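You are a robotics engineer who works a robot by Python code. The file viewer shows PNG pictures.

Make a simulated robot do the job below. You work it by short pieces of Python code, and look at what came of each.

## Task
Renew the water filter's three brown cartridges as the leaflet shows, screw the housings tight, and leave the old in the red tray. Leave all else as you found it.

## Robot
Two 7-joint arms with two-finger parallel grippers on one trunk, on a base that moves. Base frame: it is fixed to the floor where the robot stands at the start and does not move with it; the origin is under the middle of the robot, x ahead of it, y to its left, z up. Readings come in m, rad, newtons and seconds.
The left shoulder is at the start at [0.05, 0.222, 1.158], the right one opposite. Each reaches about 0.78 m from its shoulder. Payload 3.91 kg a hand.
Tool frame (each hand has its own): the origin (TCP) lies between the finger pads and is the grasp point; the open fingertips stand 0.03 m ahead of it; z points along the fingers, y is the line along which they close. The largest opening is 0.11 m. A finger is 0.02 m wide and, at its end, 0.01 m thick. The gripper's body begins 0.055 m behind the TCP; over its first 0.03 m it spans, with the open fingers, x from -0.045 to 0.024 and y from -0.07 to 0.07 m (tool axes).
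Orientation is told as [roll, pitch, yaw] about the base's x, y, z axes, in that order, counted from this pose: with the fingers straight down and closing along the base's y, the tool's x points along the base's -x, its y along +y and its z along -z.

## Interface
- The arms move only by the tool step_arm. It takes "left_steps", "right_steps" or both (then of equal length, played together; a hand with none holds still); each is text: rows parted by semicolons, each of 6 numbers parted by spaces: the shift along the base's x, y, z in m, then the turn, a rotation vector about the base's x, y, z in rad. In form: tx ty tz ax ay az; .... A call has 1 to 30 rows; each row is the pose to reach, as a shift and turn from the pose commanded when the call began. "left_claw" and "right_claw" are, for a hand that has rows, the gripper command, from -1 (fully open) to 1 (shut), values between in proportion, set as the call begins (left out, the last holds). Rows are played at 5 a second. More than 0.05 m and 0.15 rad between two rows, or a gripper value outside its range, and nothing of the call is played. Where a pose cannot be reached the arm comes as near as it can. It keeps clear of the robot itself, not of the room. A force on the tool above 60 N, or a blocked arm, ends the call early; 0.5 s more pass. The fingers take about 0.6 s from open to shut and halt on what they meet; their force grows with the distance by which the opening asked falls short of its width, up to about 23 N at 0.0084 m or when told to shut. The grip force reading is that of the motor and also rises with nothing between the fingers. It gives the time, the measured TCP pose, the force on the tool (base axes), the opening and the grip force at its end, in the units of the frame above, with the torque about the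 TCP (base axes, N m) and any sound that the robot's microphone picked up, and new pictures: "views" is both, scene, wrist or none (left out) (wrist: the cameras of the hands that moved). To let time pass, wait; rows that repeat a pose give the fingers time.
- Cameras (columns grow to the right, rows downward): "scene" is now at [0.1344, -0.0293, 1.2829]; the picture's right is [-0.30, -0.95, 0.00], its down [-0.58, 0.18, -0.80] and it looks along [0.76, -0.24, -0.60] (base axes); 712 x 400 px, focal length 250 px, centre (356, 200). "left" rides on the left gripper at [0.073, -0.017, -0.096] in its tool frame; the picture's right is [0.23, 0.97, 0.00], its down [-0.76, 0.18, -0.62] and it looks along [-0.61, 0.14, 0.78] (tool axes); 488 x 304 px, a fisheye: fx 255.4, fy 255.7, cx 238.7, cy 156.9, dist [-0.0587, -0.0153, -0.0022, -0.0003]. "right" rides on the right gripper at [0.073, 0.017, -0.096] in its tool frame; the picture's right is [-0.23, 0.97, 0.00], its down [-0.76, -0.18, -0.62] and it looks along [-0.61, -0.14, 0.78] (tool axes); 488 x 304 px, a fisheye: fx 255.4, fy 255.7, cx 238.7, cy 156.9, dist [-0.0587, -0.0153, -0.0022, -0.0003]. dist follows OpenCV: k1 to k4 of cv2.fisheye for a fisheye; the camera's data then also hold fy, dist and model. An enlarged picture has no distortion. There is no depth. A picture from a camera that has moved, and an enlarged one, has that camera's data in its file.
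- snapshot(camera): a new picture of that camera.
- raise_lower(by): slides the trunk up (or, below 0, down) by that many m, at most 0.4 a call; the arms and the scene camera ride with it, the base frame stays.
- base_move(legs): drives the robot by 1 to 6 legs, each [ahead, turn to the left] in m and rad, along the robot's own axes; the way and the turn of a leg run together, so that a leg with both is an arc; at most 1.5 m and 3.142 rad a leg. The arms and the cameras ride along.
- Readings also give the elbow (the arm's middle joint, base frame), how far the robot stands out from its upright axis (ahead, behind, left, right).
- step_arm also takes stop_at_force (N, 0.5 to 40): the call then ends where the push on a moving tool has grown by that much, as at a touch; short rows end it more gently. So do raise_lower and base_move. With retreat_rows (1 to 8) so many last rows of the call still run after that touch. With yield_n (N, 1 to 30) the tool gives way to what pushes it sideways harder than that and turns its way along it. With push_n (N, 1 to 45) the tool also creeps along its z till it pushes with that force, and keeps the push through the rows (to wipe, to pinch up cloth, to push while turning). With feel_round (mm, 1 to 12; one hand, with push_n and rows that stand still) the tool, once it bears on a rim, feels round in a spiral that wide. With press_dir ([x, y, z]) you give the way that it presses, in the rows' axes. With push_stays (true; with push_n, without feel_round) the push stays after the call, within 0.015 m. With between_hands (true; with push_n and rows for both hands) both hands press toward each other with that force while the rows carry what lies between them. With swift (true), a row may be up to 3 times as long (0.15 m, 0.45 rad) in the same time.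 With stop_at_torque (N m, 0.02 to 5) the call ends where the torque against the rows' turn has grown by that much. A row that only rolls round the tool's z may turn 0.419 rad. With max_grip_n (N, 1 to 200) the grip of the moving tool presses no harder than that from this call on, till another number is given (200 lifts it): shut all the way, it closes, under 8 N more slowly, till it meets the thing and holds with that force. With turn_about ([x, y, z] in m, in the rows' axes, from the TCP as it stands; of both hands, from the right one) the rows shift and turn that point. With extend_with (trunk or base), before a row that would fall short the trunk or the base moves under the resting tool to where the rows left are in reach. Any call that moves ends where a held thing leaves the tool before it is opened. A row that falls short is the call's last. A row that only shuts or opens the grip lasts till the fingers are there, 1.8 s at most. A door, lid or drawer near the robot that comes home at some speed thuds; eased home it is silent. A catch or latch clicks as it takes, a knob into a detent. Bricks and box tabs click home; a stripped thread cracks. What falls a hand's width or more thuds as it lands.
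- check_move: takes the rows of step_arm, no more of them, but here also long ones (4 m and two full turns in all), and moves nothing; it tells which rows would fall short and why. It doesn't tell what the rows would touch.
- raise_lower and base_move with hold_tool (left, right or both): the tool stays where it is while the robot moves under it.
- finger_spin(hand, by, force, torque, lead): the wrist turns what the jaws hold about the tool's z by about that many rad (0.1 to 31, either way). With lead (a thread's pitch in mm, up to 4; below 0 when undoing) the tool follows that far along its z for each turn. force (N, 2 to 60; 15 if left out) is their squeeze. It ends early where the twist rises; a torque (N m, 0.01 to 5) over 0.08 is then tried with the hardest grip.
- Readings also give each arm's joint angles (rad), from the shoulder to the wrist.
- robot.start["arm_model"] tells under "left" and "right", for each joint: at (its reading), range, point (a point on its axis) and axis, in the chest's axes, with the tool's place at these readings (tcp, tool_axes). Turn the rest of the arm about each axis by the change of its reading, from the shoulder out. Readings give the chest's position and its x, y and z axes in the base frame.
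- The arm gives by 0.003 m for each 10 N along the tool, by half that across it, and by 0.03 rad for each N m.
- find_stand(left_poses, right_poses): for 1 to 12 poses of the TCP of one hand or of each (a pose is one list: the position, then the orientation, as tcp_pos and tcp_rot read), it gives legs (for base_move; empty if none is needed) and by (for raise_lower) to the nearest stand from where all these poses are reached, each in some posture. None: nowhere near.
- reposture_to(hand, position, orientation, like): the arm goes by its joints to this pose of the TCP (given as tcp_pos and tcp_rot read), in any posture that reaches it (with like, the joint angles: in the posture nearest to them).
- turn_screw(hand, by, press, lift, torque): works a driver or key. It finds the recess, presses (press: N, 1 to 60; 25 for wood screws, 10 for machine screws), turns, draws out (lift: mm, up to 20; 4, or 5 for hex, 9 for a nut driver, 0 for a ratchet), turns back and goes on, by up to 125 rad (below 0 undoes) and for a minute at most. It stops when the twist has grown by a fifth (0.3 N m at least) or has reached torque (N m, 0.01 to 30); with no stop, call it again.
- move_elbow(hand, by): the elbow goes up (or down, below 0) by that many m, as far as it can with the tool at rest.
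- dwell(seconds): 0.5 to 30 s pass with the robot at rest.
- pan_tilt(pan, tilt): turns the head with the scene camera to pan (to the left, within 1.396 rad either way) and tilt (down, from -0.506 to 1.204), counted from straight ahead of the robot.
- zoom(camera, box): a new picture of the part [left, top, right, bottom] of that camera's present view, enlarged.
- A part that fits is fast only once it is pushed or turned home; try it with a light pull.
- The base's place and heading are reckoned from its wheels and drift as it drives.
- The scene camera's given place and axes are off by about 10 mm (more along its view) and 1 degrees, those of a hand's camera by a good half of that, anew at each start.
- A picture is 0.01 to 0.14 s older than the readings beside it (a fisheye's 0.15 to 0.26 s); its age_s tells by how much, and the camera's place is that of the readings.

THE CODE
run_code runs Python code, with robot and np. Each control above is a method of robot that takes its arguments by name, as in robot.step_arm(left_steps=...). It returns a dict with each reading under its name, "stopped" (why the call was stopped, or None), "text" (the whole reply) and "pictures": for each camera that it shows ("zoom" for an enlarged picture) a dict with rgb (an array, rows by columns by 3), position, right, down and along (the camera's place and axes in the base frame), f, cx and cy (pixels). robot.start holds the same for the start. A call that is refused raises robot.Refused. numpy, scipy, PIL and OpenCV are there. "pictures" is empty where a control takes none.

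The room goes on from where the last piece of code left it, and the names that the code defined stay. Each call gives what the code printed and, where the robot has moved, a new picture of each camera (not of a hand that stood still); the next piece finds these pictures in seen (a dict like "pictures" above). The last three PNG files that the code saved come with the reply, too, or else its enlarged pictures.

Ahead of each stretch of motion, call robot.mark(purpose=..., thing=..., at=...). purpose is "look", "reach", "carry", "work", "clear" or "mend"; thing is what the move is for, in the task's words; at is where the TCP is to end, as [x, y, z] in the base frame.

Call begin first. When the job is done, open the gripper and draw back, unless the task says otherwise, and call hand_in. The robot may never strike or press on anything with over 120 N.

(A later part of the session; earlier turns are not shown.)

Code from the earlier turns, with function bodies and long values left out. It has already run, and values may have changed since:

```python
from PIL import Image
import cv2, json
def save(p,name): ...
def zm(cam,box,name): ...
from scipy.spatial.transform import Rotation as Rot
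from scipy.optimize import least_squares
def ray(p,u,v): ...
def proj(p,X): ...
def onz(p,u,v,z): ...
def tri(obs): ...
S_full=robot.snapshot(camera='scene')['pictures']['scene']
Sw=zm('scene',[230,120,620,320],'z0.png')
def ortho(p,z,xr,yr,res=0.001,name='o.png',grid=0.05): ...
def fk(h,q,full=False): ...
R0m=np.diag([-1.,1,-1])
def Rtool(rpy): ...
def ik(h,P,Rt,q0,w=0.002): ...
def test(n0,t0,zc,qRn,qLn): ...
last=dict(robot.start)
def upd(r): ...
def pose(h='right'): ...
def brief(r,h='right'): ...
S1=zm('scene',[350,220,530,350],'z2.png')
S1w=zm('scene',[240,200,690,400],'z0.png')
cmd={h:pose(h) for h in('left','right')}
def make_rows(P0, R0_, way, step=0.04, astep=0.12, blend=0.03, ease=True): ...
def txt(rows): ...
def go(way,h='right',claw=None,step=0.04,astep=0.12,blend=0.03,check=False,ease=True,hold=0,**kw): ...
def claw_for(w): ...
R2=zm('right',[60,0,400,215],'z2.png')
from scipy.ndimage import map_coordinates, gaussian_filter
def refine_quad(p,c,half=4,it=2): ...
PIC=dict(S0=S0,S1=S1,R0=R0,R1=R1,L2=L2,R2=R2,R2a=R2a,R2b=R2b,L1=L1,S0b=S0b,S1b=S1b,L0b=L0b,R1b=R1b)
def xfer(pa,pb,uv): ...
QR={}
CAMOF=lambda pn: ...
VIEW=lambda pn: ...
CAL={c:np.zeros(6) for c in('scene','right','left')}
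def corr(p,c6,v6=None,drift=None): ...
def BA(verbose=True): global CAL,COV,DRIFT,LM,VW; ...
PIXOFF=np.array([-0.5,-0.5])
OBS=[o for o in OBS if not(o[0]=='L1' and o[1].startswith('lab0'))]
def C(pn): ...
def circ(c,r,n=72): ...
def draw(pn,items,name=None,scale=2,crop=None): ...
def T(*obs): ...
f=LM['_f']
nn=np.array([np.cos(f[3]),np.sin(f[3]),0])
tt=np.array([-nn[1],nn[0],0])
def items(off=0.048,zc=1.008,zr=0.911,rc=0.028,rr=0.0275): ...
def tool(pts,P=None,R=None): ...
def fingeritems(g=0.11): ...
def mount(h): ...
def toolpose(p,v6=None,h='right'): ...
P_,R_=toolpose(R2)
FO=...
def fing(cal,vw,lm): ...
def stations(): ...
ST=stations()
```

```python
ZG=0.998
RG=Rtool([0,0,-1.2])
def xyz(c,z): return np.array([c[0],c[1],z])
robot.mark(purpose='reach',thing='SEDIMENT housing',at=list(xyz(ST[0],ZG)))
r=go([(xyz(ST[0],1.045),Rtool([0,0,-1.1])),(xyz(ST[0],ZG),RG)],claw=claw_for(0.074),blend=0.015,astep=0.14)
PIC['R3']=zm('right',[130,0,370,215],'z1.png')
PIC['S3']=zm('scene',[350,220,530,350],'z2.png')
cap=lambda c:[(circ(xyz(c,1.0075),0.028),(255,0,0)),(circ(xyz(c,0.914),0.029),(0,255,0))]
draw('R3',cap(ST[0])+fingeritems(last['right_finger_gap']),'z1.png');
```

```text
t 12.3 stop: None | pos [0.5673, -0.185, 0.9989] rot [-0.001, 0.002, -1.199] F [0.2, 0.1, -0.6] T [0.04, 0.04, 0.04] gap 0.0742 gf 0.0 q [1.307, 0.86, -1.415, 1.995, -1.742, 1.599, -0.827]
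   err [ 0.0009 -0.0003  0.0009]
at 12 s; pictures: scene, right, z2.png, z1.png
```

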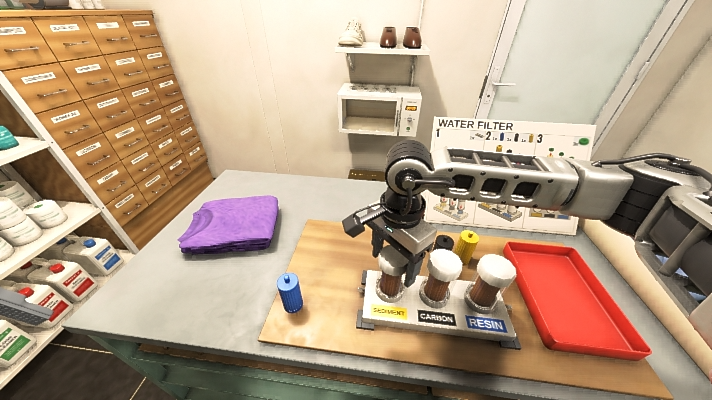

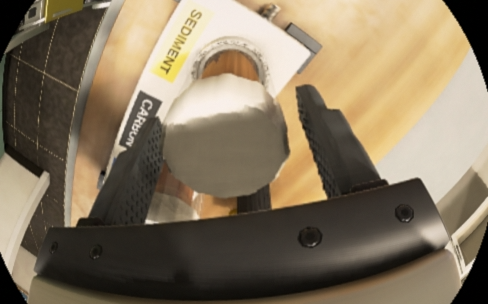

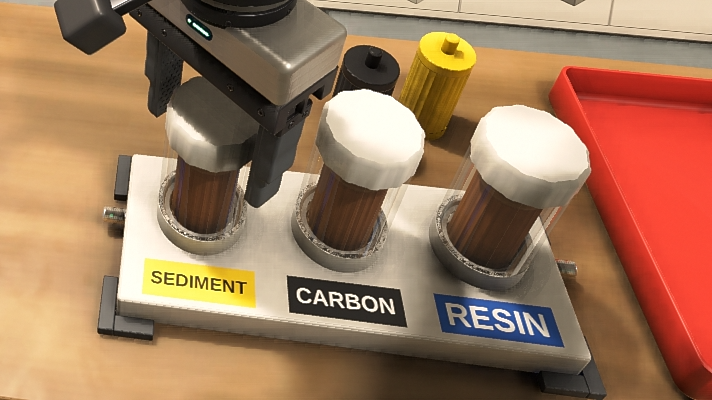

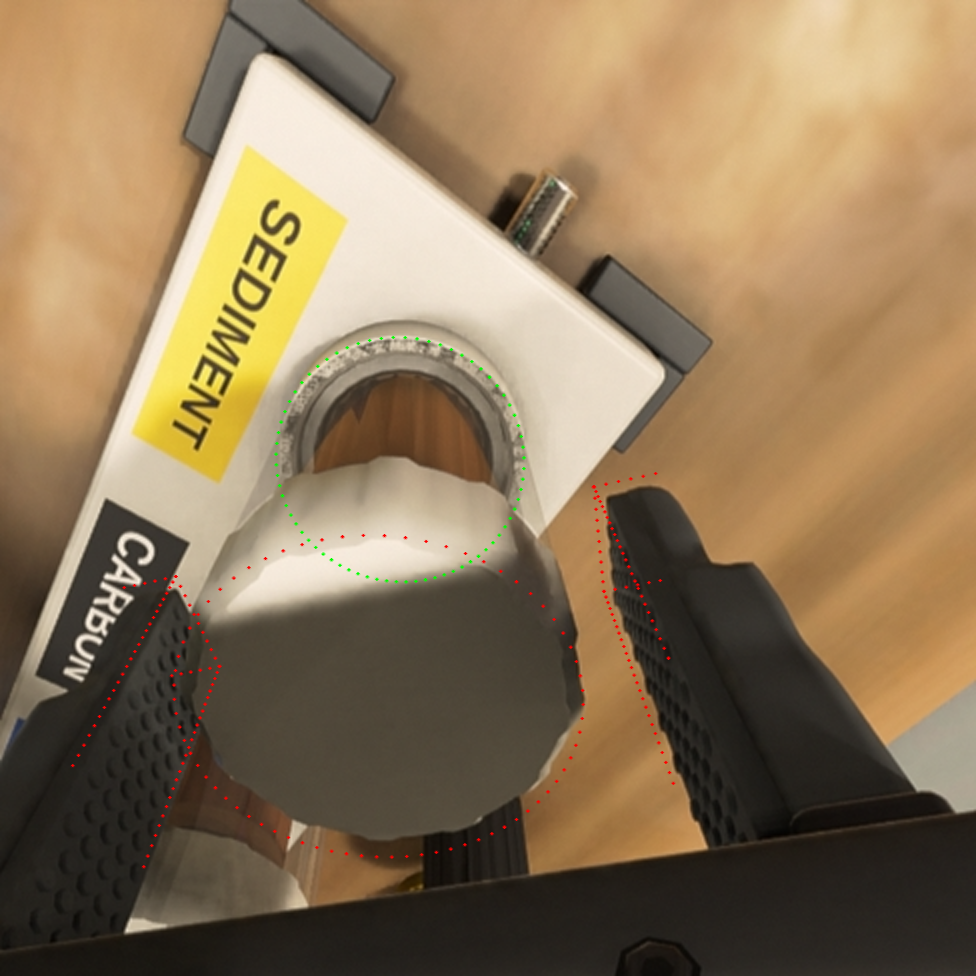

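```python
def addlabels(pn,idx,half=5,show=True):
    p=C(pn)
    for i in idx:
        c=proj(p,np.array([LM['lab%d%d'%(i,j)] for j in range(4)]))+PIXOFF
        cc=refine_quad(PIC[pn],c,half=half)
        if show: print(pn,i,np.round(cc-c,1).tolist())
        for j in range(4): OBS.append((pn,'lab%d%d'%(i,j),cc[j][0],cc[j][1],0.6))
addlabels('R3',[0],3); addlabels('S3',[0,1,2],3)
robot.mark(purpose='work',thing='SEDIMENT housing (unscrew)',at=list(xyz(ST[0],ZG+0.006)))
r=upd(robot.finger_spin(hand='right',by=-14.0,force=20,torque=1.5,lead=-3)); print(r['text'])
```

```text
R3 0 [[3.9, 1.3], [3.6, -1.7], [2.7, -1.7], [3.1, 1.3]]
S3 0 [[0.3, -0.2], [0.4, -0.3], [0.3, -0.1], [0.2, -0.3]]
S3 1 [[0.5, -0.3], [0.6, -0.0], [0.4, -0.2], [0.3, -0.3]]
S3 2 [[0.5, -0.0], [0.6, 0.0], [0.3, -0.2], [0.4, -0.2]]
time: 67.2
left_tcp_pos: [0.4803, 0.281, 1.1111]
left_tcp_rot: [-0.002, -0.45, -1.697]
left_force: [-1.0, 1.0, -0.6]
left_mean force: [-0.07, -0.28, 0.18]
left_wrist_torque: [-0.01, -0.01, -0.01]
left_finger_gap: 0.1101
left_finger_force: 0.0
left_joint angles: [1.255, 1.534, -1.079, 2.178, 2.051, -1.492, -1.033]
left_elbow: [0.2534, 0.5204, 1.2361]
right_tcp_pos: [0.565, -0.1847, 1.0054]
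right_tcp_rot: [-0.009, -0.001, 0.229]
right_force: [-0.9, 0.3, 0.2]
right_mean force: [-0.07, 0.2, 0.1]
right_wrist_torque: [-0.01, 0.01, 0.02]
right_finger_gap: 0.0731
right_finger_force: 0.2
right_joint angles: [1.22, 0.848, -1.288, 2.007, -1.78, 1.686, -2.26]
right_elbow: [0.4209, -0.433, 1.1709]
trunk travel left (down, up): [-0.477, 0.005]
robot x, y, heading: [0.1685, 0.0012, -0.006]
stands out: [0.442, 0.293, 0.581, 0.498]
chest position: [0.1713, 0.001, 1.2348]
chest axes: [[1.0, -0.0024, 0.0], [0.0024, 1.0, 0.0], [0.0, 0.0, 1.0]]
head pan, tilt: [-0.302, 0.649]
fingers rolled: -13.998
strokes: 6
at 67 s; pictures: scene, right
```

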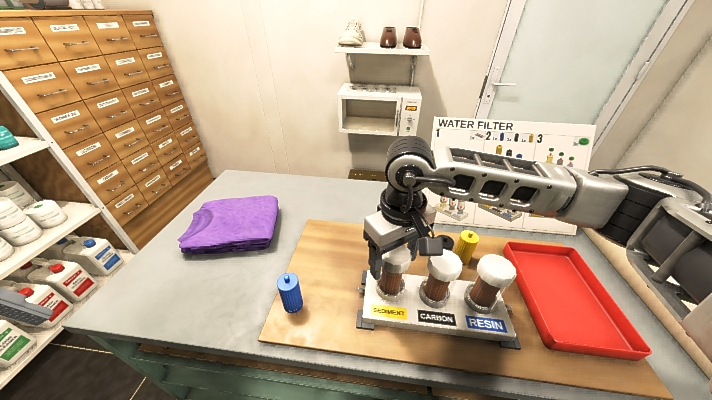

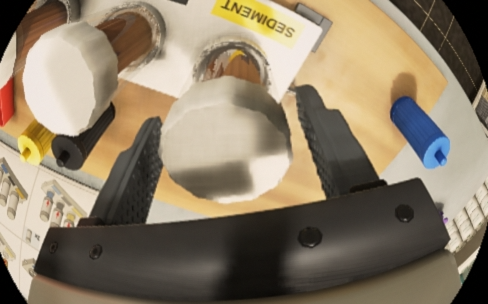

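```python
cmd['right']=pose()
PIC['L4']=zm('left',[212,135,297,220],'z0.png')
PIC['R4']=zm('right',[130,0,370,215],'z0.png')
PIC['S4']=zm('scene',[350,220,530,350],'z3.png')
addlabels('L4',[0,1],3); addlabels('S4',[0,1,2],3,False)
draw('L4',cap(ST[0])+cap(ST[1]),'z1.png'); draw('R4',cap(ST[0]),'z2.png');
```

```text
L4 0 [[3.0, -1.1], [2.7, -1.1], [3.1, -1.1], [3.2, -1.0]]
L4 1 [[2.9, -0.9], [3.3, -1.2], [3.2, -1.2], [3.1, -1.0]]
at 67 s; pictures: z3.png, z1.png, z2.png
```

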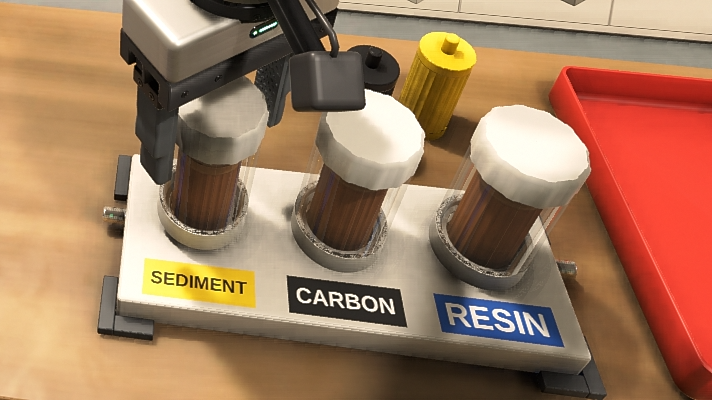

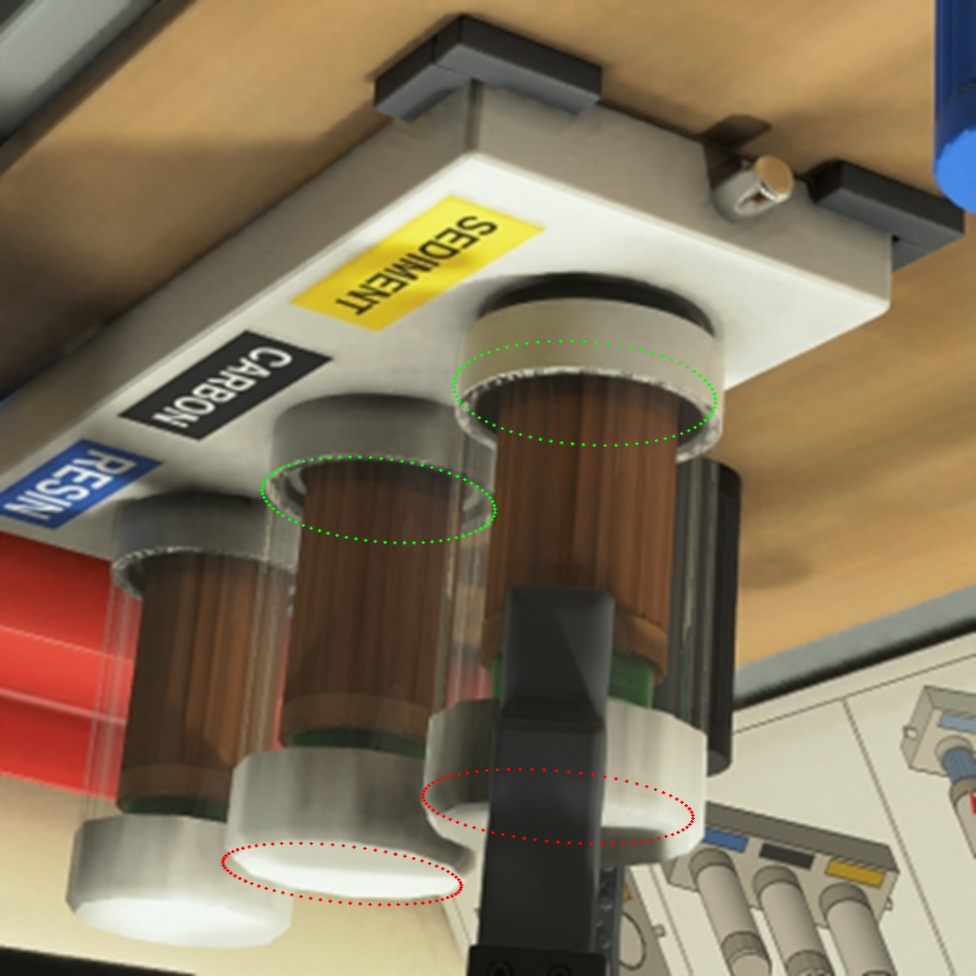

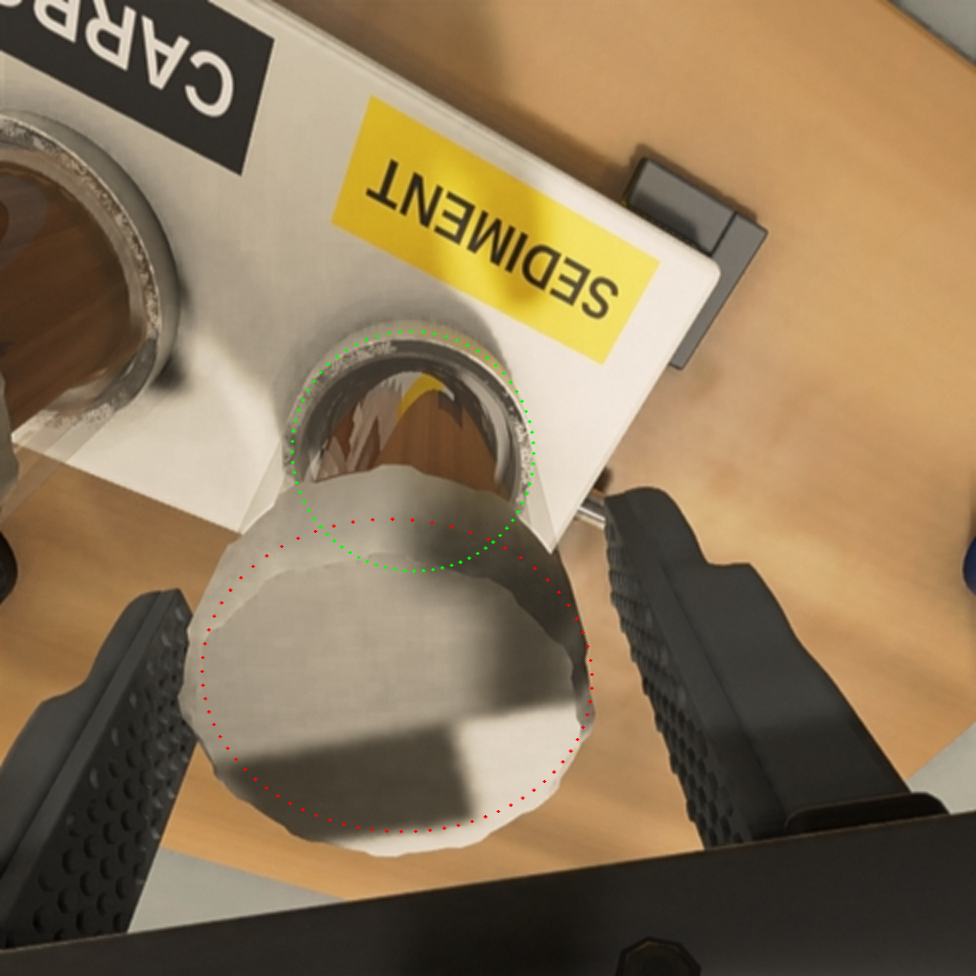

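```python
addlabels('R4',[0],4)
def short(r):
    print('\n'.join(l for l in r['text'].split('\n') if not l.startswith(('left_','trunk','robot x','stands','chest','head','right_elbow'))))
robot.mark(purpose='work',thing='SEDIMENT housing (unscrew)',at=list(xyz(ST[0],ZG+0.011)))
r=upd(robot.finger_spin(hand='right',by=-8.0,force=20,lead=-3)); short(r)
PIC['L5']=zm('left',[212,135,297,220],'z1.png')
```

```text
R4 0 [[-2.1, 0.2], [-2.3, 0.0], [-2.2, 0.1], [-2.1, 0.4]]
time: 117.2
right_tcp_pos: [0.5664, -0.1853, 1.0089]
right_tcp_rot: [-0.001, 0.005, -2.242]
right_force: [-0.3, 0.6, 0.1]
right_mean force: [-0.05, -0.04, -0.15]
right_wrist_torque: [-0.03, 0.01, 0.01]
right_finger_gap: 0.0731
right_finger_force: 0.1
right_joint angles: [1.059, 0.806, -1.082, 2.007, -1.847, 1.803, 0.18]
fingers rolled: -7.994
strokes: 5
at 117 s; pictures: scene, right, z1.png
```

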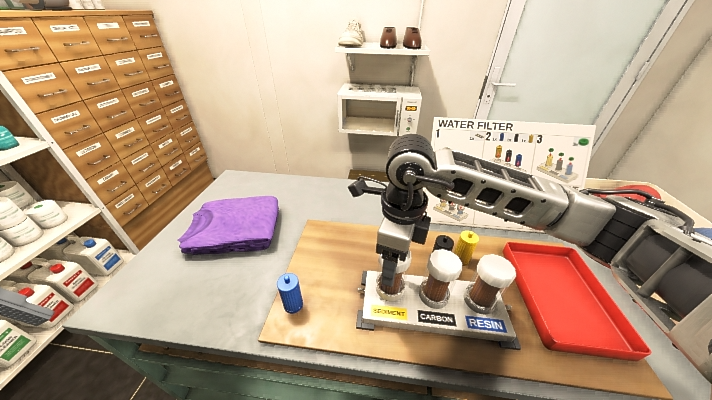

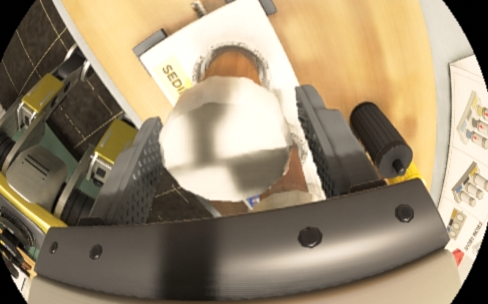

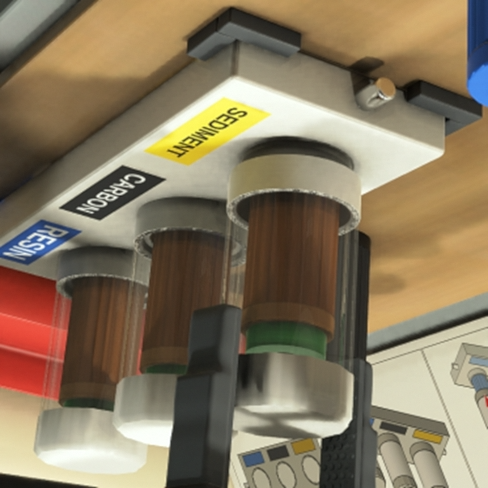

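```python
cmd['right']=pose()
addlabels('L5',[0,1],4,False)
BA(False); ST=stations(); print(ST, CAL)
def edgefit(pn,model,x0,half=4,sig=0.7,minc=6):
    # model(x)-> (pts3d, tangent3d); fits x to strongest image edges near the projected points
    p=C(pn); im=gaussian_filter(np.asarray(p['rgb']).astype(float),(sig,sig,0)); x=np.array(x0,float)
    for it in range(3):
        X,Tg=model(x); uv=proj(p,X)+PIXOFF; d=proj(p,X+1e-4*Tg)+PIXOFF-uv; d/=np.linalg.norm(d,axis=1)[:,None]; n=np.stack([-d[:,1],d[:,0]],1)
        o=np.arange(-half,half+.01,.25); M=[];W=[]
        for m,nv in zip(uv,n):
            xy=m+o[:,None]*nv
            pr=np.stack([map_coordinates(im[...,k],[xy[:,1],xy[:,0]],order=1,mode='nearest') for k in range(3)],1)
            g=np.linalg.norm(np.gradient(pr,axis=0),axis=1)*4; j=np.argmax(g*np.exp(-(o/half)**2*0.5))
            w=np.clip(g-0.5*g[j],0,None)*(np.abs(o-o[j])<1.6)
            M.append(m+nv*(w@o)/max(w.sum(),1e-9)); W.append(float(g[j]>minc))
        M=np.array(M);W=np.array(W)
        s=least_squares(lambda x:W*np.sum((proj(p,model(x)[0])+PIXOFF-M)*n,1),x,x_scale=0.001,loss='cauchy',f_scale=0.7); x=s.x
        half=max(2,half*0.6)
    return x,float(np.sqrt(np.mean(s.fun**2)))
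def arc(c,r,a0,a1,n=40):
    a=np.linspace(a0,a1,n); return np.array(c)+r*np.stack([np.cos(a),np.sin(a),0*a],1), np.stack([-np.sin(a),np.cos(a),0*a],1)
aL=np.arctan2(*(C('L5')['position']-ST[0])[1::-1])
for pn,z0 in (('L2',0.8982),('L4',0.905),('L5',0.9085)):
    print(pn,edgefit(pn,lambda x:arc(xyz(ST[0],x[0]),0.029,aL-1.0,aL+1.0),[z0],half=3))
PIC['L5a']=zm('left',[245,150,285,190],'z1.png')
draw('L5',[(circ(xyz(ST[0],z),0.029),(255,0,0)) for z in(0.8982,0.9085,0.9245)],'z2.png');
```

```text
[array([ 0.5667, -0.1852,  0.8979]), array([ 0.5298, -0.2673,  0.8979]), array([ 0.4929, -0.3494,  0.8979])] {'scene': array([-0.0011, -0.0005, -0.0034, -0.0074,  0.0007, -0.0112]), 'right': array([ 0.0055,  0.0022,  0.0087, -0.0024,  0.0012, -0.0044]), 'left': array([ 0.0017, -0.0003,  0.0018, -0.0081,  0.0048, -0.006 ])}
L2 (array([0.8974]), 0.3212656269932002)
L4 (array([0.9041]), 0.13691536704047022)
L5 (array([0.9064]), 0.1508169536338305)
at 117 s; pictures: z1.png, z2.png
```

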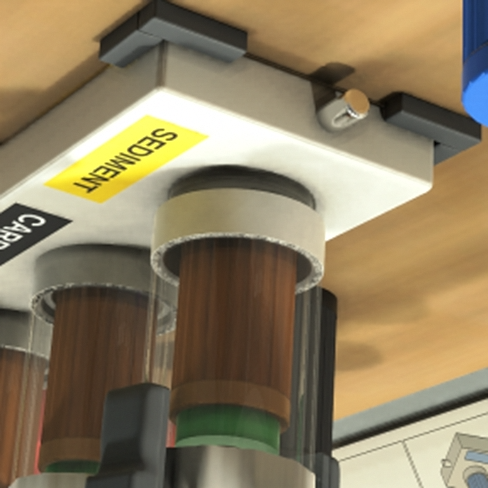

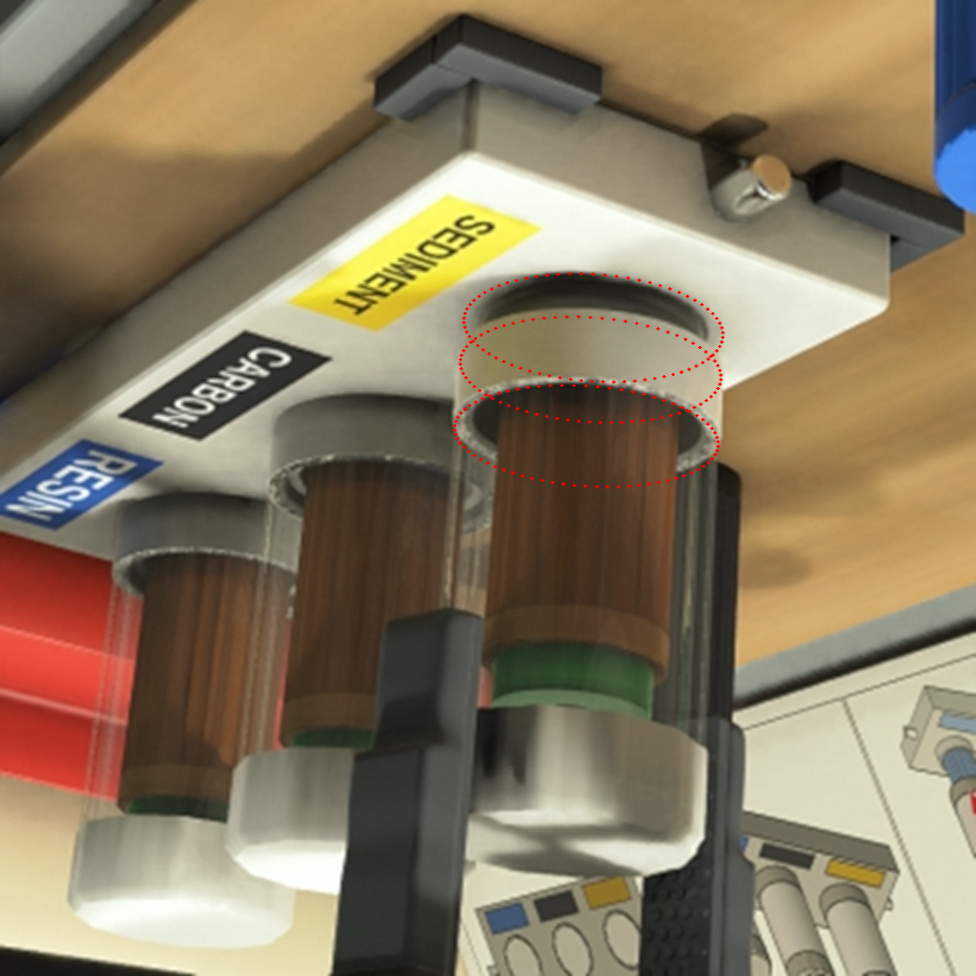

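```python
PIC['S1w']=S1w; PIC['S0w']=Sw; PIC['S0F']=S_full
PIC['S5F']=robot.snapshot(camera='scene')['pictures']['scene']
f=LM['_f']; NN=np.array([np.cos(f[3]),np.sin(f[3]),0]); TT=np.array([-NN[1],NN[0],0])
nt=lambda P:np.array([P@NN,P@TT,P[2]])
NT=lambda n,t,z=0:NN*n+TT*t+np.array([0,0,z])
for nm,o in dict(leafTL=[('S0F',410,74),('S5F',434,116)],leafBL=[('S0F',400,173),('S5F',421,221)],boardFL=[('S0b',170,353),('L0b',350,152),('S1w',29,304)],boardBL=[('S0w',123,105),('S1w',107,114),('L1',389,410)],boardFR=[('S0w',664,314),('S1w',686,397)],trayBL=[('S0w',440,127),('S1w',421,150)],trayFR=[('S0w',637,252),('S1w',652,324)]).items():
    X,e=T(*o); print(nm,X,nt(X),np.round(e,4))
ortho(C('S1w'),0.872,(0.25,0.85),(-0.72,0.12),name='o.png');
```

```text
leafTL [ 0.913  -0.448   1.1204] [ 1.0164 -0.0344  1.1204] [0.0015 0.0015]
leafBL [ 0.7998 -0.399   0.8296] [ 0.8931 -0.0361  0.8296] [0.002 0.002]
boardFL [0.5535 0.0804 0.873 ] [0.4719 0.3003 0.873 ] [0.0005 0.0003 0.0008]
boardBL [ 0.8435 -0.051   0.8834] [0.7903 0.2993 0.8834] [0.004  0.0047 0.0076]
boardFR [ 0.2703 -0.557   0.8671] [ 0.4749 -0.3973  0.8671] [0.0005 0.0005]
trayBL [ 0.5988 -0.51    0.9063] [ 0.7553 -0.2197  0.9063] [0.0001 0.0001]
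trayFR [ 0.325  -0.5622  0.9038] [ 0.5269 -0.3796  0.9038] [0.0005 0.0005]
at 117 s; pictures: o.png
```

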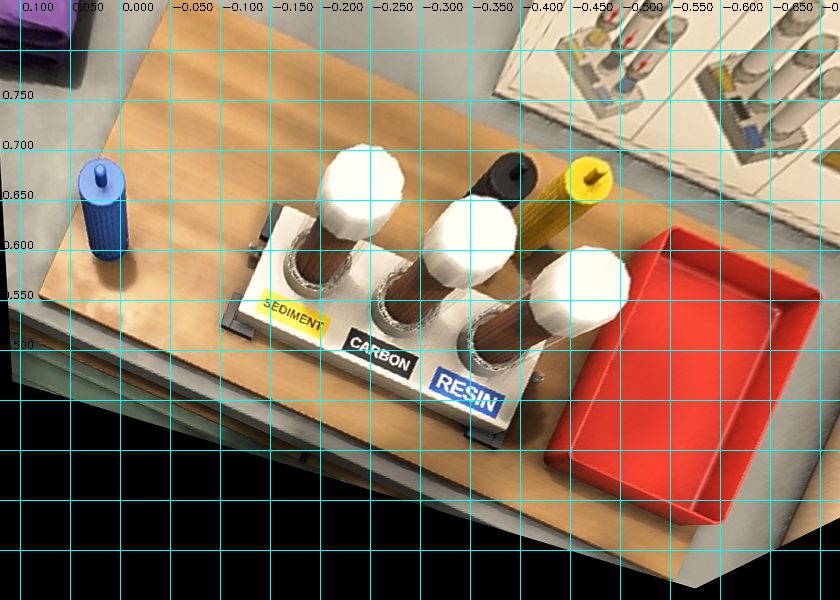

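```python
def yaw_of(R): return float(Rot.from_matrix(R@R0m.T).as_euler('xyz')[2])
def Ry(y): return Rtool([0,0,y])
def rows_go(rows,h='right',claw=None,**kw):
    a={h+'_steps':txt(rows)}; a.update(kw)
    if claw is not None: a[h+'_claw']=float(claw)
    r=upd(robot.step_arm(**a))
    if r['stopped'] or 'push_n' in kw or 'yield_n' in kw: cmd[h]=pose(h); short(r)
    else:
        P,R=cmd[h]; e=np.array(rows[-1],float); cmd[h]=(P+e[:3],Rot.from_rotvec(e[3:]).as_matrix()@R); brief(r,h); print('   err',pose(h)[0]-cmd[h][0], [l for l in r['text'].split('\n') if 'sound' in l or 'heard' in l or 'mean force' in l and h in l])
    return r
Z6=[0,0,0,0,0,0]
cmd['right']=(np.array([0.5664,-0.1849,1.0087]),Ry(-2.242))
robot.mark(purpose='work',thing='SEDIMENT housing (lift off its neck)',at=[0.5664,-0.185,1.021])
r=rows_go([Z6],claw=1)
r=rows_go([[0,0,0.004*i,0,0,0] for i in(1,2,3)],stop_at_force=10)
PIC['L6']=zm('left',[212,135,297,220],'z1.png')
```

```text
t 118.2 stop: None | pos [0.5664, -0.1853, 1.0089] rot [-0.001, 0.005, -2.242] F [0.1, 0.8, -0.4] T [0.01, 0.0, 0.05] gap 0.0582 gf 23.5 q [1.059, 0.806, -1.082, 2.007, -1.848, 1.803, 0.18]
   err [ 0.     -0.0004  0.0002] ['right_mean force: [-0.14, 0.05, 0.2]']
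t 119.3 stop: None | pos [0.5645, -0.1858, 1.0209] rot [-0.001, 0.005, -2.242] F [-0.6, -1.0, -1.0] T [0.01, -0.01, -0.02] gap 0.0582 gf 22.7 q [1.138, 0.824, -1.133, 2.014, -1.791, 1.787, 0.201]
   err [-0.0019 -0.0009  0.0002] []
at 119 s; pictures: scene, right, z1.png
```

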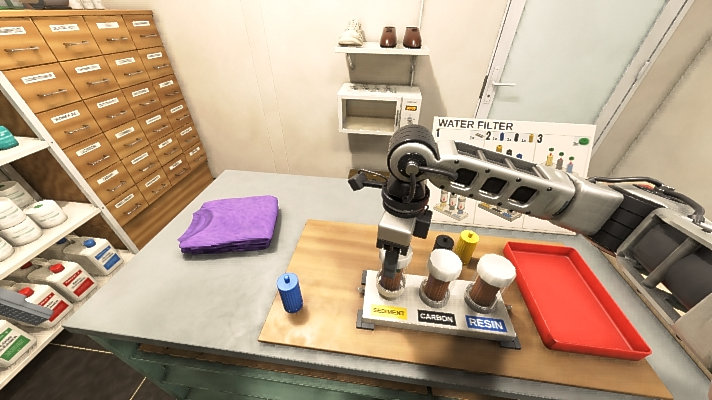

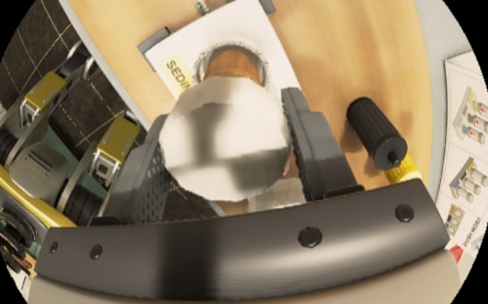

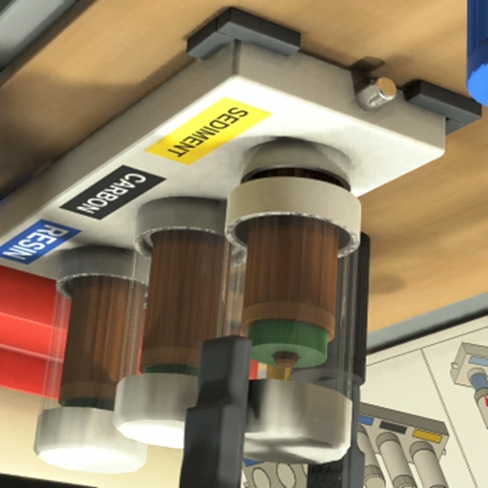

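```python
PK=[NT(0.63,0.195),NT(0.71,0.135),NT(0.71,0.045)]; print(PK)
P,R=cmd['right']
way=[(xyz(P,1.118),R),(xyz(PK[0],1.118),R),(xyz(PK[0],0.982),R)]
t=go(way,check=True,blend=0.025)
if 'every row' in t:
    robot.mark(purpose='carry',thing='SEDIMENT housing (set aside on the board)',at=list(xyz(PK[0],0.9745)))
    r=go(way,blend=0.025)
    r=rows_go([[0,0,-0.002*i,0,0,0] for i in range(1,8)],stop_at_force=3)
PIC['S7']=zm('scene',[300,215,480,345],'z1.png')
PIC['L7']=zm('left',[230,110,340,220],'z2.png')
```

```text
[array([ 0.6546, -0.0804,  0.    ]), array([ 0.7029, -0.1679,  0.    ]), array([ 0.666, -0.25 ,  0.   ])]
11 every row is in reach
t 122.0 stop: None | pos [0.654, -0.0824, 0.9829] rot [-0.001, 0.005, -2.242] F [0.3, 0.2, -0.8] T [0.02, 0.02, -0.01] gap 0.0582 gf 22.5 q [1.389, 0.414, -1.527, 1.48, -1.735, 1.524, 0.164]
   err [-0.0006 -0.002   0.0009]
time: 123.8
right_tcp_pos: [0.6534, -0.0815, 0.9744]
right_tcp_rot: [-0.001, 0.004, -2.242]
right_force: [-0.1, -0.2, 0.1]
right_wrist_torque: [-0.05, 0.04, -0.02]
right_finger_gap: 0.0582
right_finger_force: 22.6
right_joint angles: [1.375, 0.408, -1.534, 1.47, -1.745, 1.51, 0.162]
right joints allow a turn about the tool's z of: [3.142, -3.142]
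stopped in row 6 (right hand): the force on the tool changed by as much as was asked; the commanded pose now lies on the row's line, as far along as the tool got
at 124 s; pictures: scene, right, z1.png, z2.png
```

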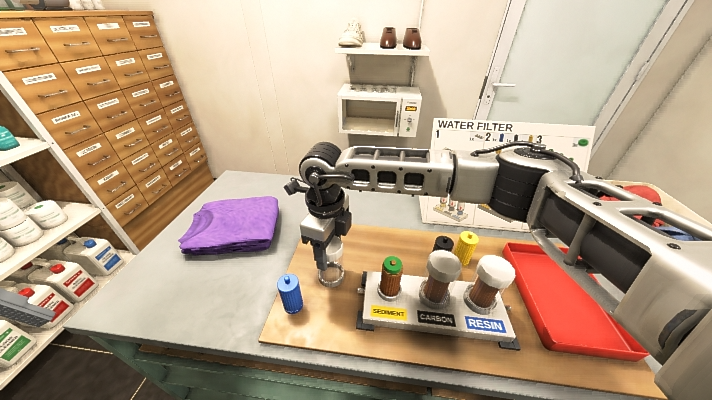

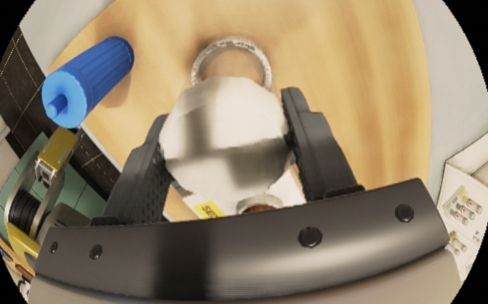

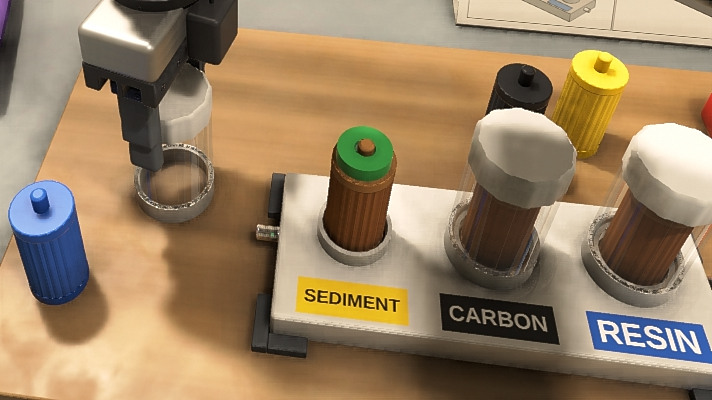

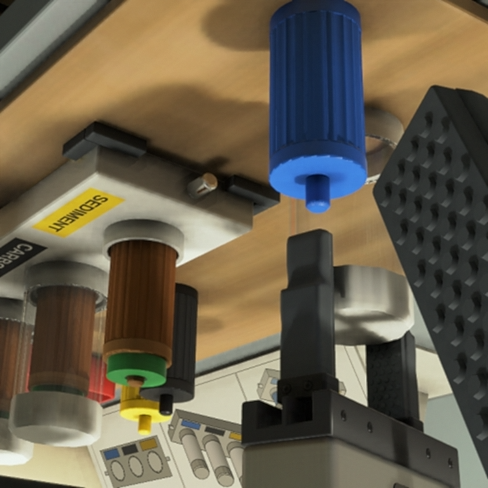

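```python
ERR=[]
def fixcmd(P,R,z=None):
    cmd['right']=(xyz(P,last['right_tcp_pos'][2] if z is None else z),R)
fixcmd(PK[0],Ry(-2.242))
PARK={0:dict(P=cmd['right'][0].copy(),R=cmd['right'][1],meas=pose()[0])}
PIC['R7']=zm('right',[130,0,370,215],'z0.png')
R=cmd['right'][1]
robot.mark(purpose='clear',thing='SEDIMENT housing',at=list(xyz(PK[0],1.03)))
r=rows_go([Z6],claw=claw_for(0.074))
robot.mark(purpose='reach',thing='CARBON housing',at=list(xyz(ST[1],ZG)))
way=[(xyz(PK[0],1.062),R),(xyz(ST[1],1.062),R),(xyz(ST[1],ZG),R)]
r=go(way,blend=0.022)
PIC['R8']=zm('right',[130,0,370,215],'z0.png')
draw('R8',cap(ST[1])+fingeritems(last['right_finger_gap']),'z1.png');
```

```text
t 124.2 stop: None | pos [0.6534, -0.0816, 0.9743] rot [-0.001, 0.004, -2.242] F [-0.5, -0.5, 0.9] T [0.02, 0.04, 0.01] gap 0.074 gf 0.1 q [1.375, 0.408, -1.534, 1.47, -1.745, 1.51, 0.162]
   err [-0.0012 -0.0012 -0.0001] ['right_mean force: [-0.09, -0.07, 0.06]']
t 126.8 stop: None | pos [0.5297, -0.2677, 0.9998] rot [-0.001, 0.004, -2.241] F [0.1, 0.4, -0.4] T [0.0, 0.01, -0.01] gap 0.074 gf 0.0 q [1.307, 1.189, -1.45, 2.143, -1.719, 1.518, 0.051]
   err [-0.0001 -0.0004  0.0018]
at 127 s; pictures: scene, right, z0.png, z1.png
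```

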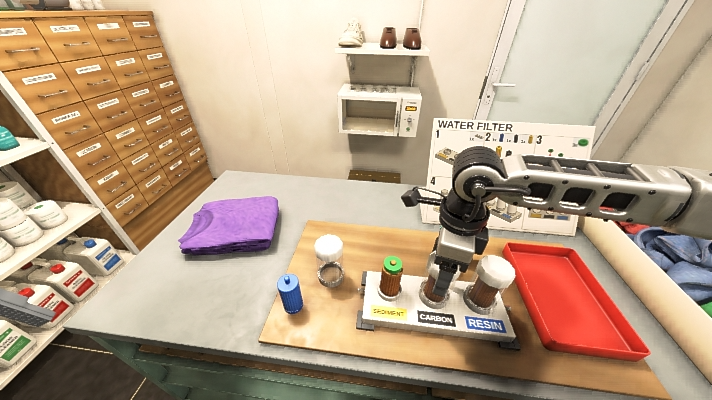

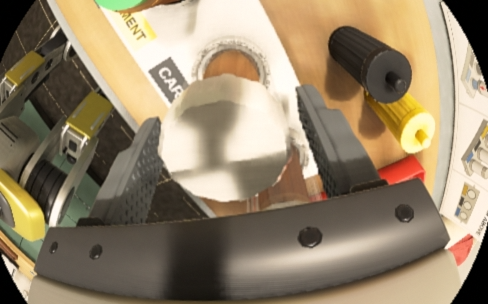

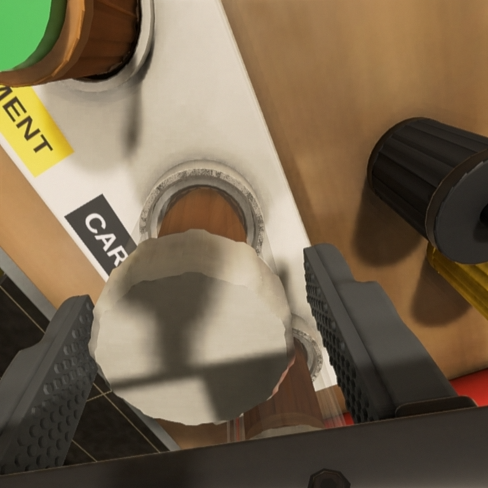

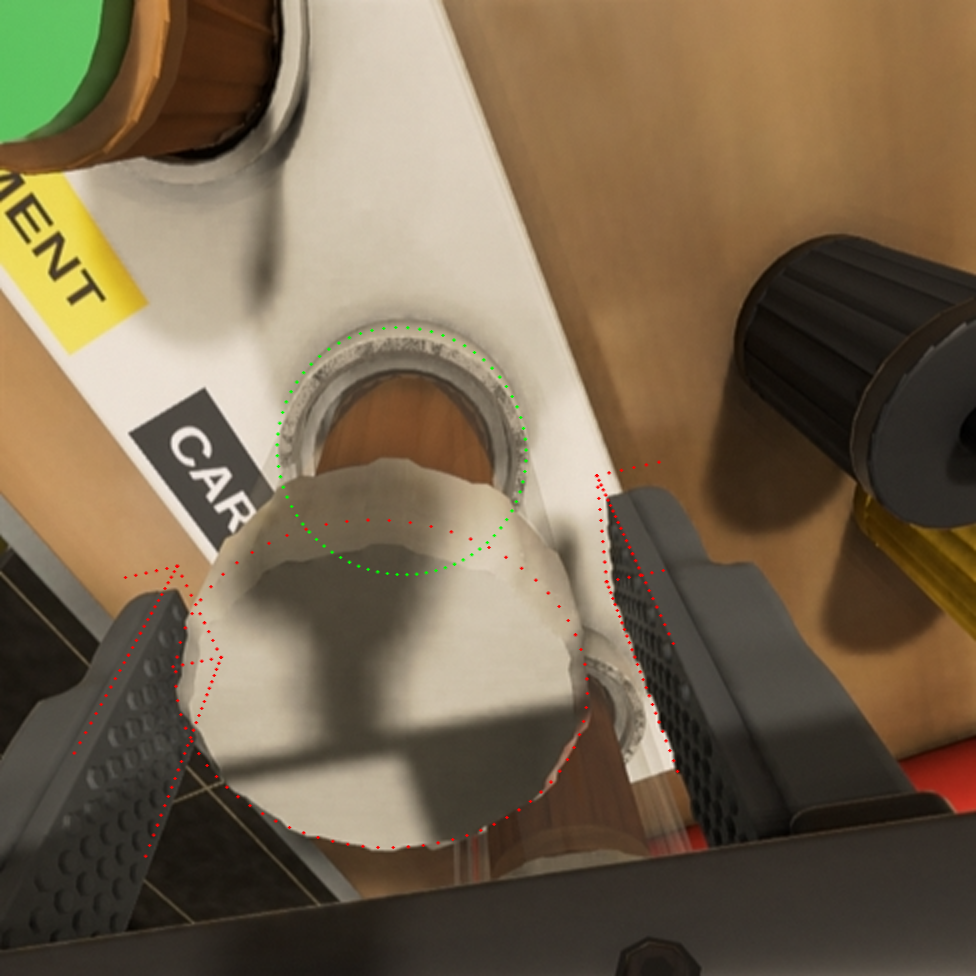

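```python
PIC['R8a']=zm('right',[315,15,445,165],'z0.png')
PIC['S8']=zm('scene',[260,225,440,345],'z0.png')
PIC['L8']=zm('left',[230,100,340,215],'z0.png')
robot.mark(purpose='work',thing='CARBON housing (unscrew)',at=list(xyz(ST[1],ZG+0.009)))
r=upd(robot.finger_spin(hand='right',by=-19.6,force=20,torque=1.5,lead=-3)); short(r)
PIC['L9']=zm('left',[212,135,297,220],'z1.png')
addlabels('L9',[0,1],4,False)
aL=np.arctan2(*(C('L9')['position']-ST[1])[1::-1])
BA(False)
print(edgefit('L9',lambda x:arc(xyz(ST[1],x[0]),0.029,aL-1.0,aL+0.6),[0.9064],half=3))
```

```text
time: 194.2
right_tcp_pos: [0.528, -0.2671, 1.0091]
right_tcp_rot: [-0.007, 0.004, 0.372]
right_force: [0.0, 0.5, -0.9]
right_mean force: [-0.02, 0.14, 0.0]
right_wrist_torque: [0.03, 0.02, -0.02]
right_finger_gap: 0.0733
right_finger_force: 0.1
right_joint angles: [0.958, 1.127, -1.009, 2.147, -1.785, 1.71, -2.583]
fingers rolled: -18.326
strokes: 7
(array([0.9061]), 0.18734855078088306)
at 194 s; pictures: scene, right, z0.png, z1.png
```

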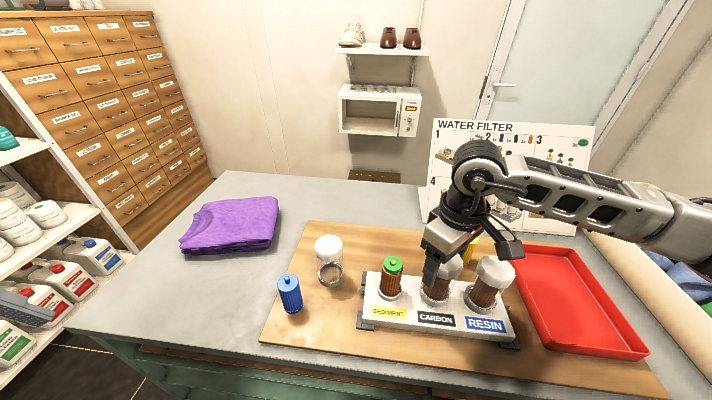

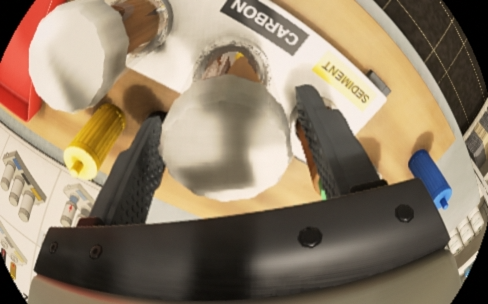

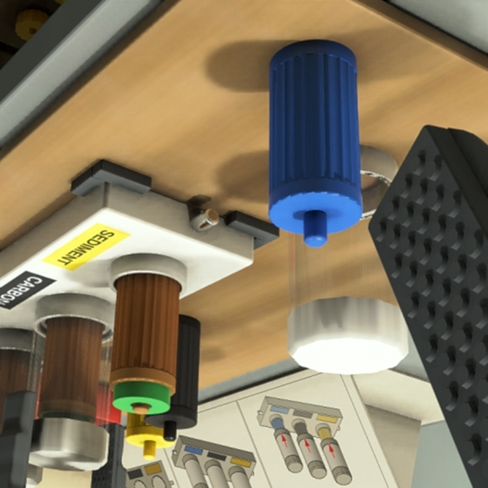

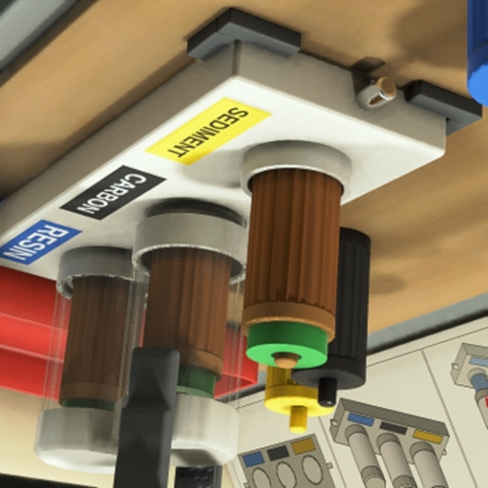

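```python
def roll_rows(a,dz=0,per=0.4):
    n=int(np.ceil(abs(a)/per)); return [[0,0,dz*(i+1)/n,0,0,a*(i+1)/n] for i in range(n)]
fixcmd(ST[1],Ry(0.372),1.0085)
robot.mark(purpose='work',thing='CARBON housing (unscrew and lift off its neck)',at=list(xyz(ST[1],1.021)))
r=rows_go(roll_rows(-1.6))
r=rows_go([Z6],claw=1)
r=rows_go(roll_rows(1.1,0.0005,0.3),stop_at_torque=0.5)
if not r['stopped']:
    r=rows_go([[0,0,0.004*i,0,0,0] for i in(1,2,3)],stop_at_force=10)
PIC['L10']=zm('left',[212,135,297,220],'z1.png')
```

```text
t 195.4 stop: None | pos [0.5282, -0.2676, 1.0093] rot [-0.006, 0.005, -1.232] F [-0.5, 1.0, -0.1] T [0.0, 0.0, 0.02] gap 0.0733 gf 0.0 q [0.885, 1.108, -0.918, 2.142, -1.796, 1.745, -0.995]
   err [-0.0016 -0.0003  0.0008] []
t 196.3 stop: None | pos [0.5279, -0.2676, 1.0094] rot [-0.008, 0.002, -1.23] F [0.4, 0.3, 0.3] T [-0.02, 0.02, -0.01] gap 0.0584 gf 22.8 q [0.885, 1.11, -0.918, 2.142, -1.796, 1.744, -0.998]
   err [-0.0019 -0.0003  0.0009] ['right_mean force: [-0.48, -0.12, 0.0]']
t 197.5 stop: None | pos [0.5278, -0.2672, 1.0096] rot [-0.009, 0.002, -0.125] F [0.4, 0.3, 0.3] T [0.0, -0.01, -0.02] gap 0.0584 gf 22.9 q [0.93, 1.121, -0.972, 2.147, -1.791, 1.726, -2.091]
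   err [-0.002   0.0001  0.0006] []
t 198.5 stop: None | pos [0.5292, -0.2679, 1.0214] rot [-0.007, 0.002, -0.128] F [-0.2, -0.6, -1.0] T [0.0, 0.0, -0.04] gap 0.0584 gf 22.6 q [0.956, 1.119, -0.956, 2.149, -1.761, 1.756, -2.084]
   err [-0.0006 -0.0006  0.0004] []
at 199 s; pictures: scene, right, z1.png
```

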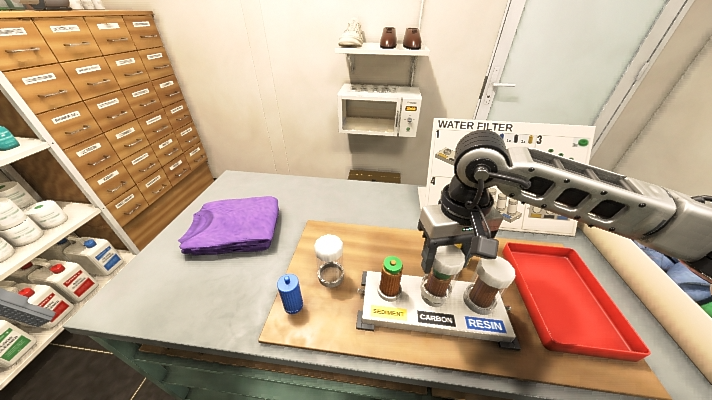

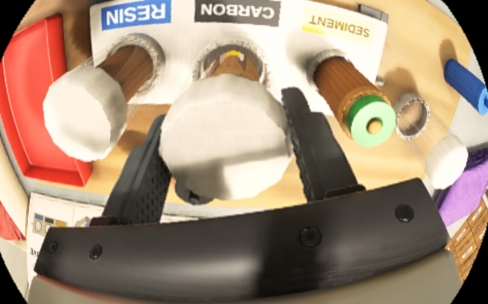

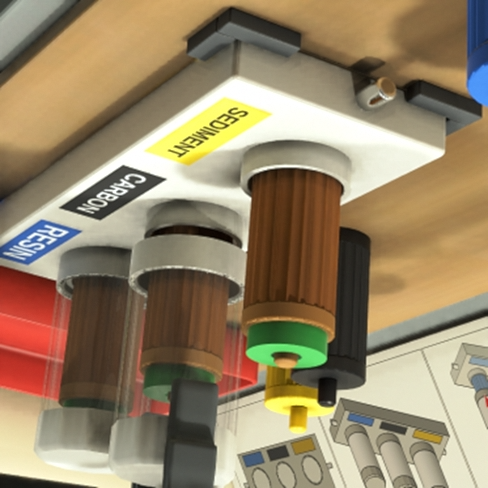

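```python
cmd['right']=(np.array([0.5287,-0.2676,1.0212]),Rtool([-0.007,0.003,-0.128]))
P,R=cmd['right']
way=[(xyz(P,1.118),R),(xyz(PK[1],1.118),R),(xyz(PK[1],0.981),R)]
t=go(way,check=True,blend=0.025)
assert 'every row' in t
robot.mark(purpose='carry',thing='CARBON housing (set aside on the board)',at=list(xyz(PK[1],0.975)))
r=go(way,blend=0.025)
r=rows_go([[0,0,-0.002*i,0,0,0] for i in range(1,8)],stop_at_force=3)
assert r['stopped']
fixcmd(PK[1],R)
PARK[1]=dict(P=cmd['right'][0].copy(),R=cmd['right'][1],meas=pose()[0])
PIC['R11']=zm('right',[130,0,370,215],'z0.png')
robot.mark(purpose='clear',thing='CARBON housing',at=list(xyz(PK[1],1.03)))
r=rows_go([Z6],claw=claw_for(0.074))
robot.mark(purpose='reach',thing='RESIN housing',at=list(xyz(ST[2],ZG)))
way=[(xyz(PK[1],1.03),R),(xyz(PK[1],1.065),Ry(-0.35)),(xyz(ST[2],1.065),Ry(-2.1)),(xyz(ST[2],ZG),Ry(-2.24))]
t=go(way,check=True,blend=0.022,astep=0.14)
assert 'every row' in t
r=go(way,blend=0.022,astep=0.14)
PIC['R12']=zm('right',[130,0,370,215],'z0.png')
draw('R12',cap(ST[2])+fingeritems(last['right_finger_gap']),'z1.png');
```

```text
12 every row is in reach
t 201.4 stop: None | pos [0.7053, -0.1687, 0.9809] rot [-0.007, 0.0, -0.128] F [0.7, 0.4, -0.9] T [-0.03, -0.07, -0.03] gap 0.0584 gf 23.0 q [1.356, 0.51, -1.454, 1.278, -1.756, 1.534, -2.255]
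   err [ 0.0024 -0.0008 -0.0001]
time: 203.1
right_tcp_pos: [0.7041, -0.1683, 0.9741]
right_tcp_rot: [-0.007, 0.002, -0.128]
right_force: [0.4, -0.7, 0.0]
right_wrist_torque: [0.04, 0.0, -0.04]
right_finger_gap: 0.0584
right_finger_force: 22.7
right_joint angles: [1.346, 0.511, -1.457, 1.279, -1.761, 1.524, -2.253]
right joints allow a turn about the tool's z of: [5.585, -0.698]
stopped in row 6 (right hand): the force on the tool changed by as much as was asked; the commanded pose now lies on the row's line, as far along as the tool got
t 204.1 stop: None | pos [0.7047, -0.1687, 0.9742] rot [-0.007, 0.002, -0.128] F [-0.6, -1.9, -0.1] T [-0.01, -0.01, 0.0] gap 0.0747 gf 0.0 q [1.344, 0.51, -1.457, 1.278, -1.761, 1.522, -2.255]
   err [ 0.0018 -0.0008  0.0001] ['right_mean force: [-0.01, -0.32, -0.07]']
19 every row is in reach
t 208.3 stop: None | pos [0.4924, -0.3479, 0.9971] rot [-0.001, 0.003, -2.243] F [-0.2, 0.0, 0.1] T [0.0, 0.02, 0.01] gap 0.0747 gf 0.1 q [1.168, 1.489, -1.36, 2.187, -1.705, 1.431, -0.199]
   err [-0.0005  0.0015 -0.0009]
at 208 s; pictures: scene, right, z0.png, z1.png
```

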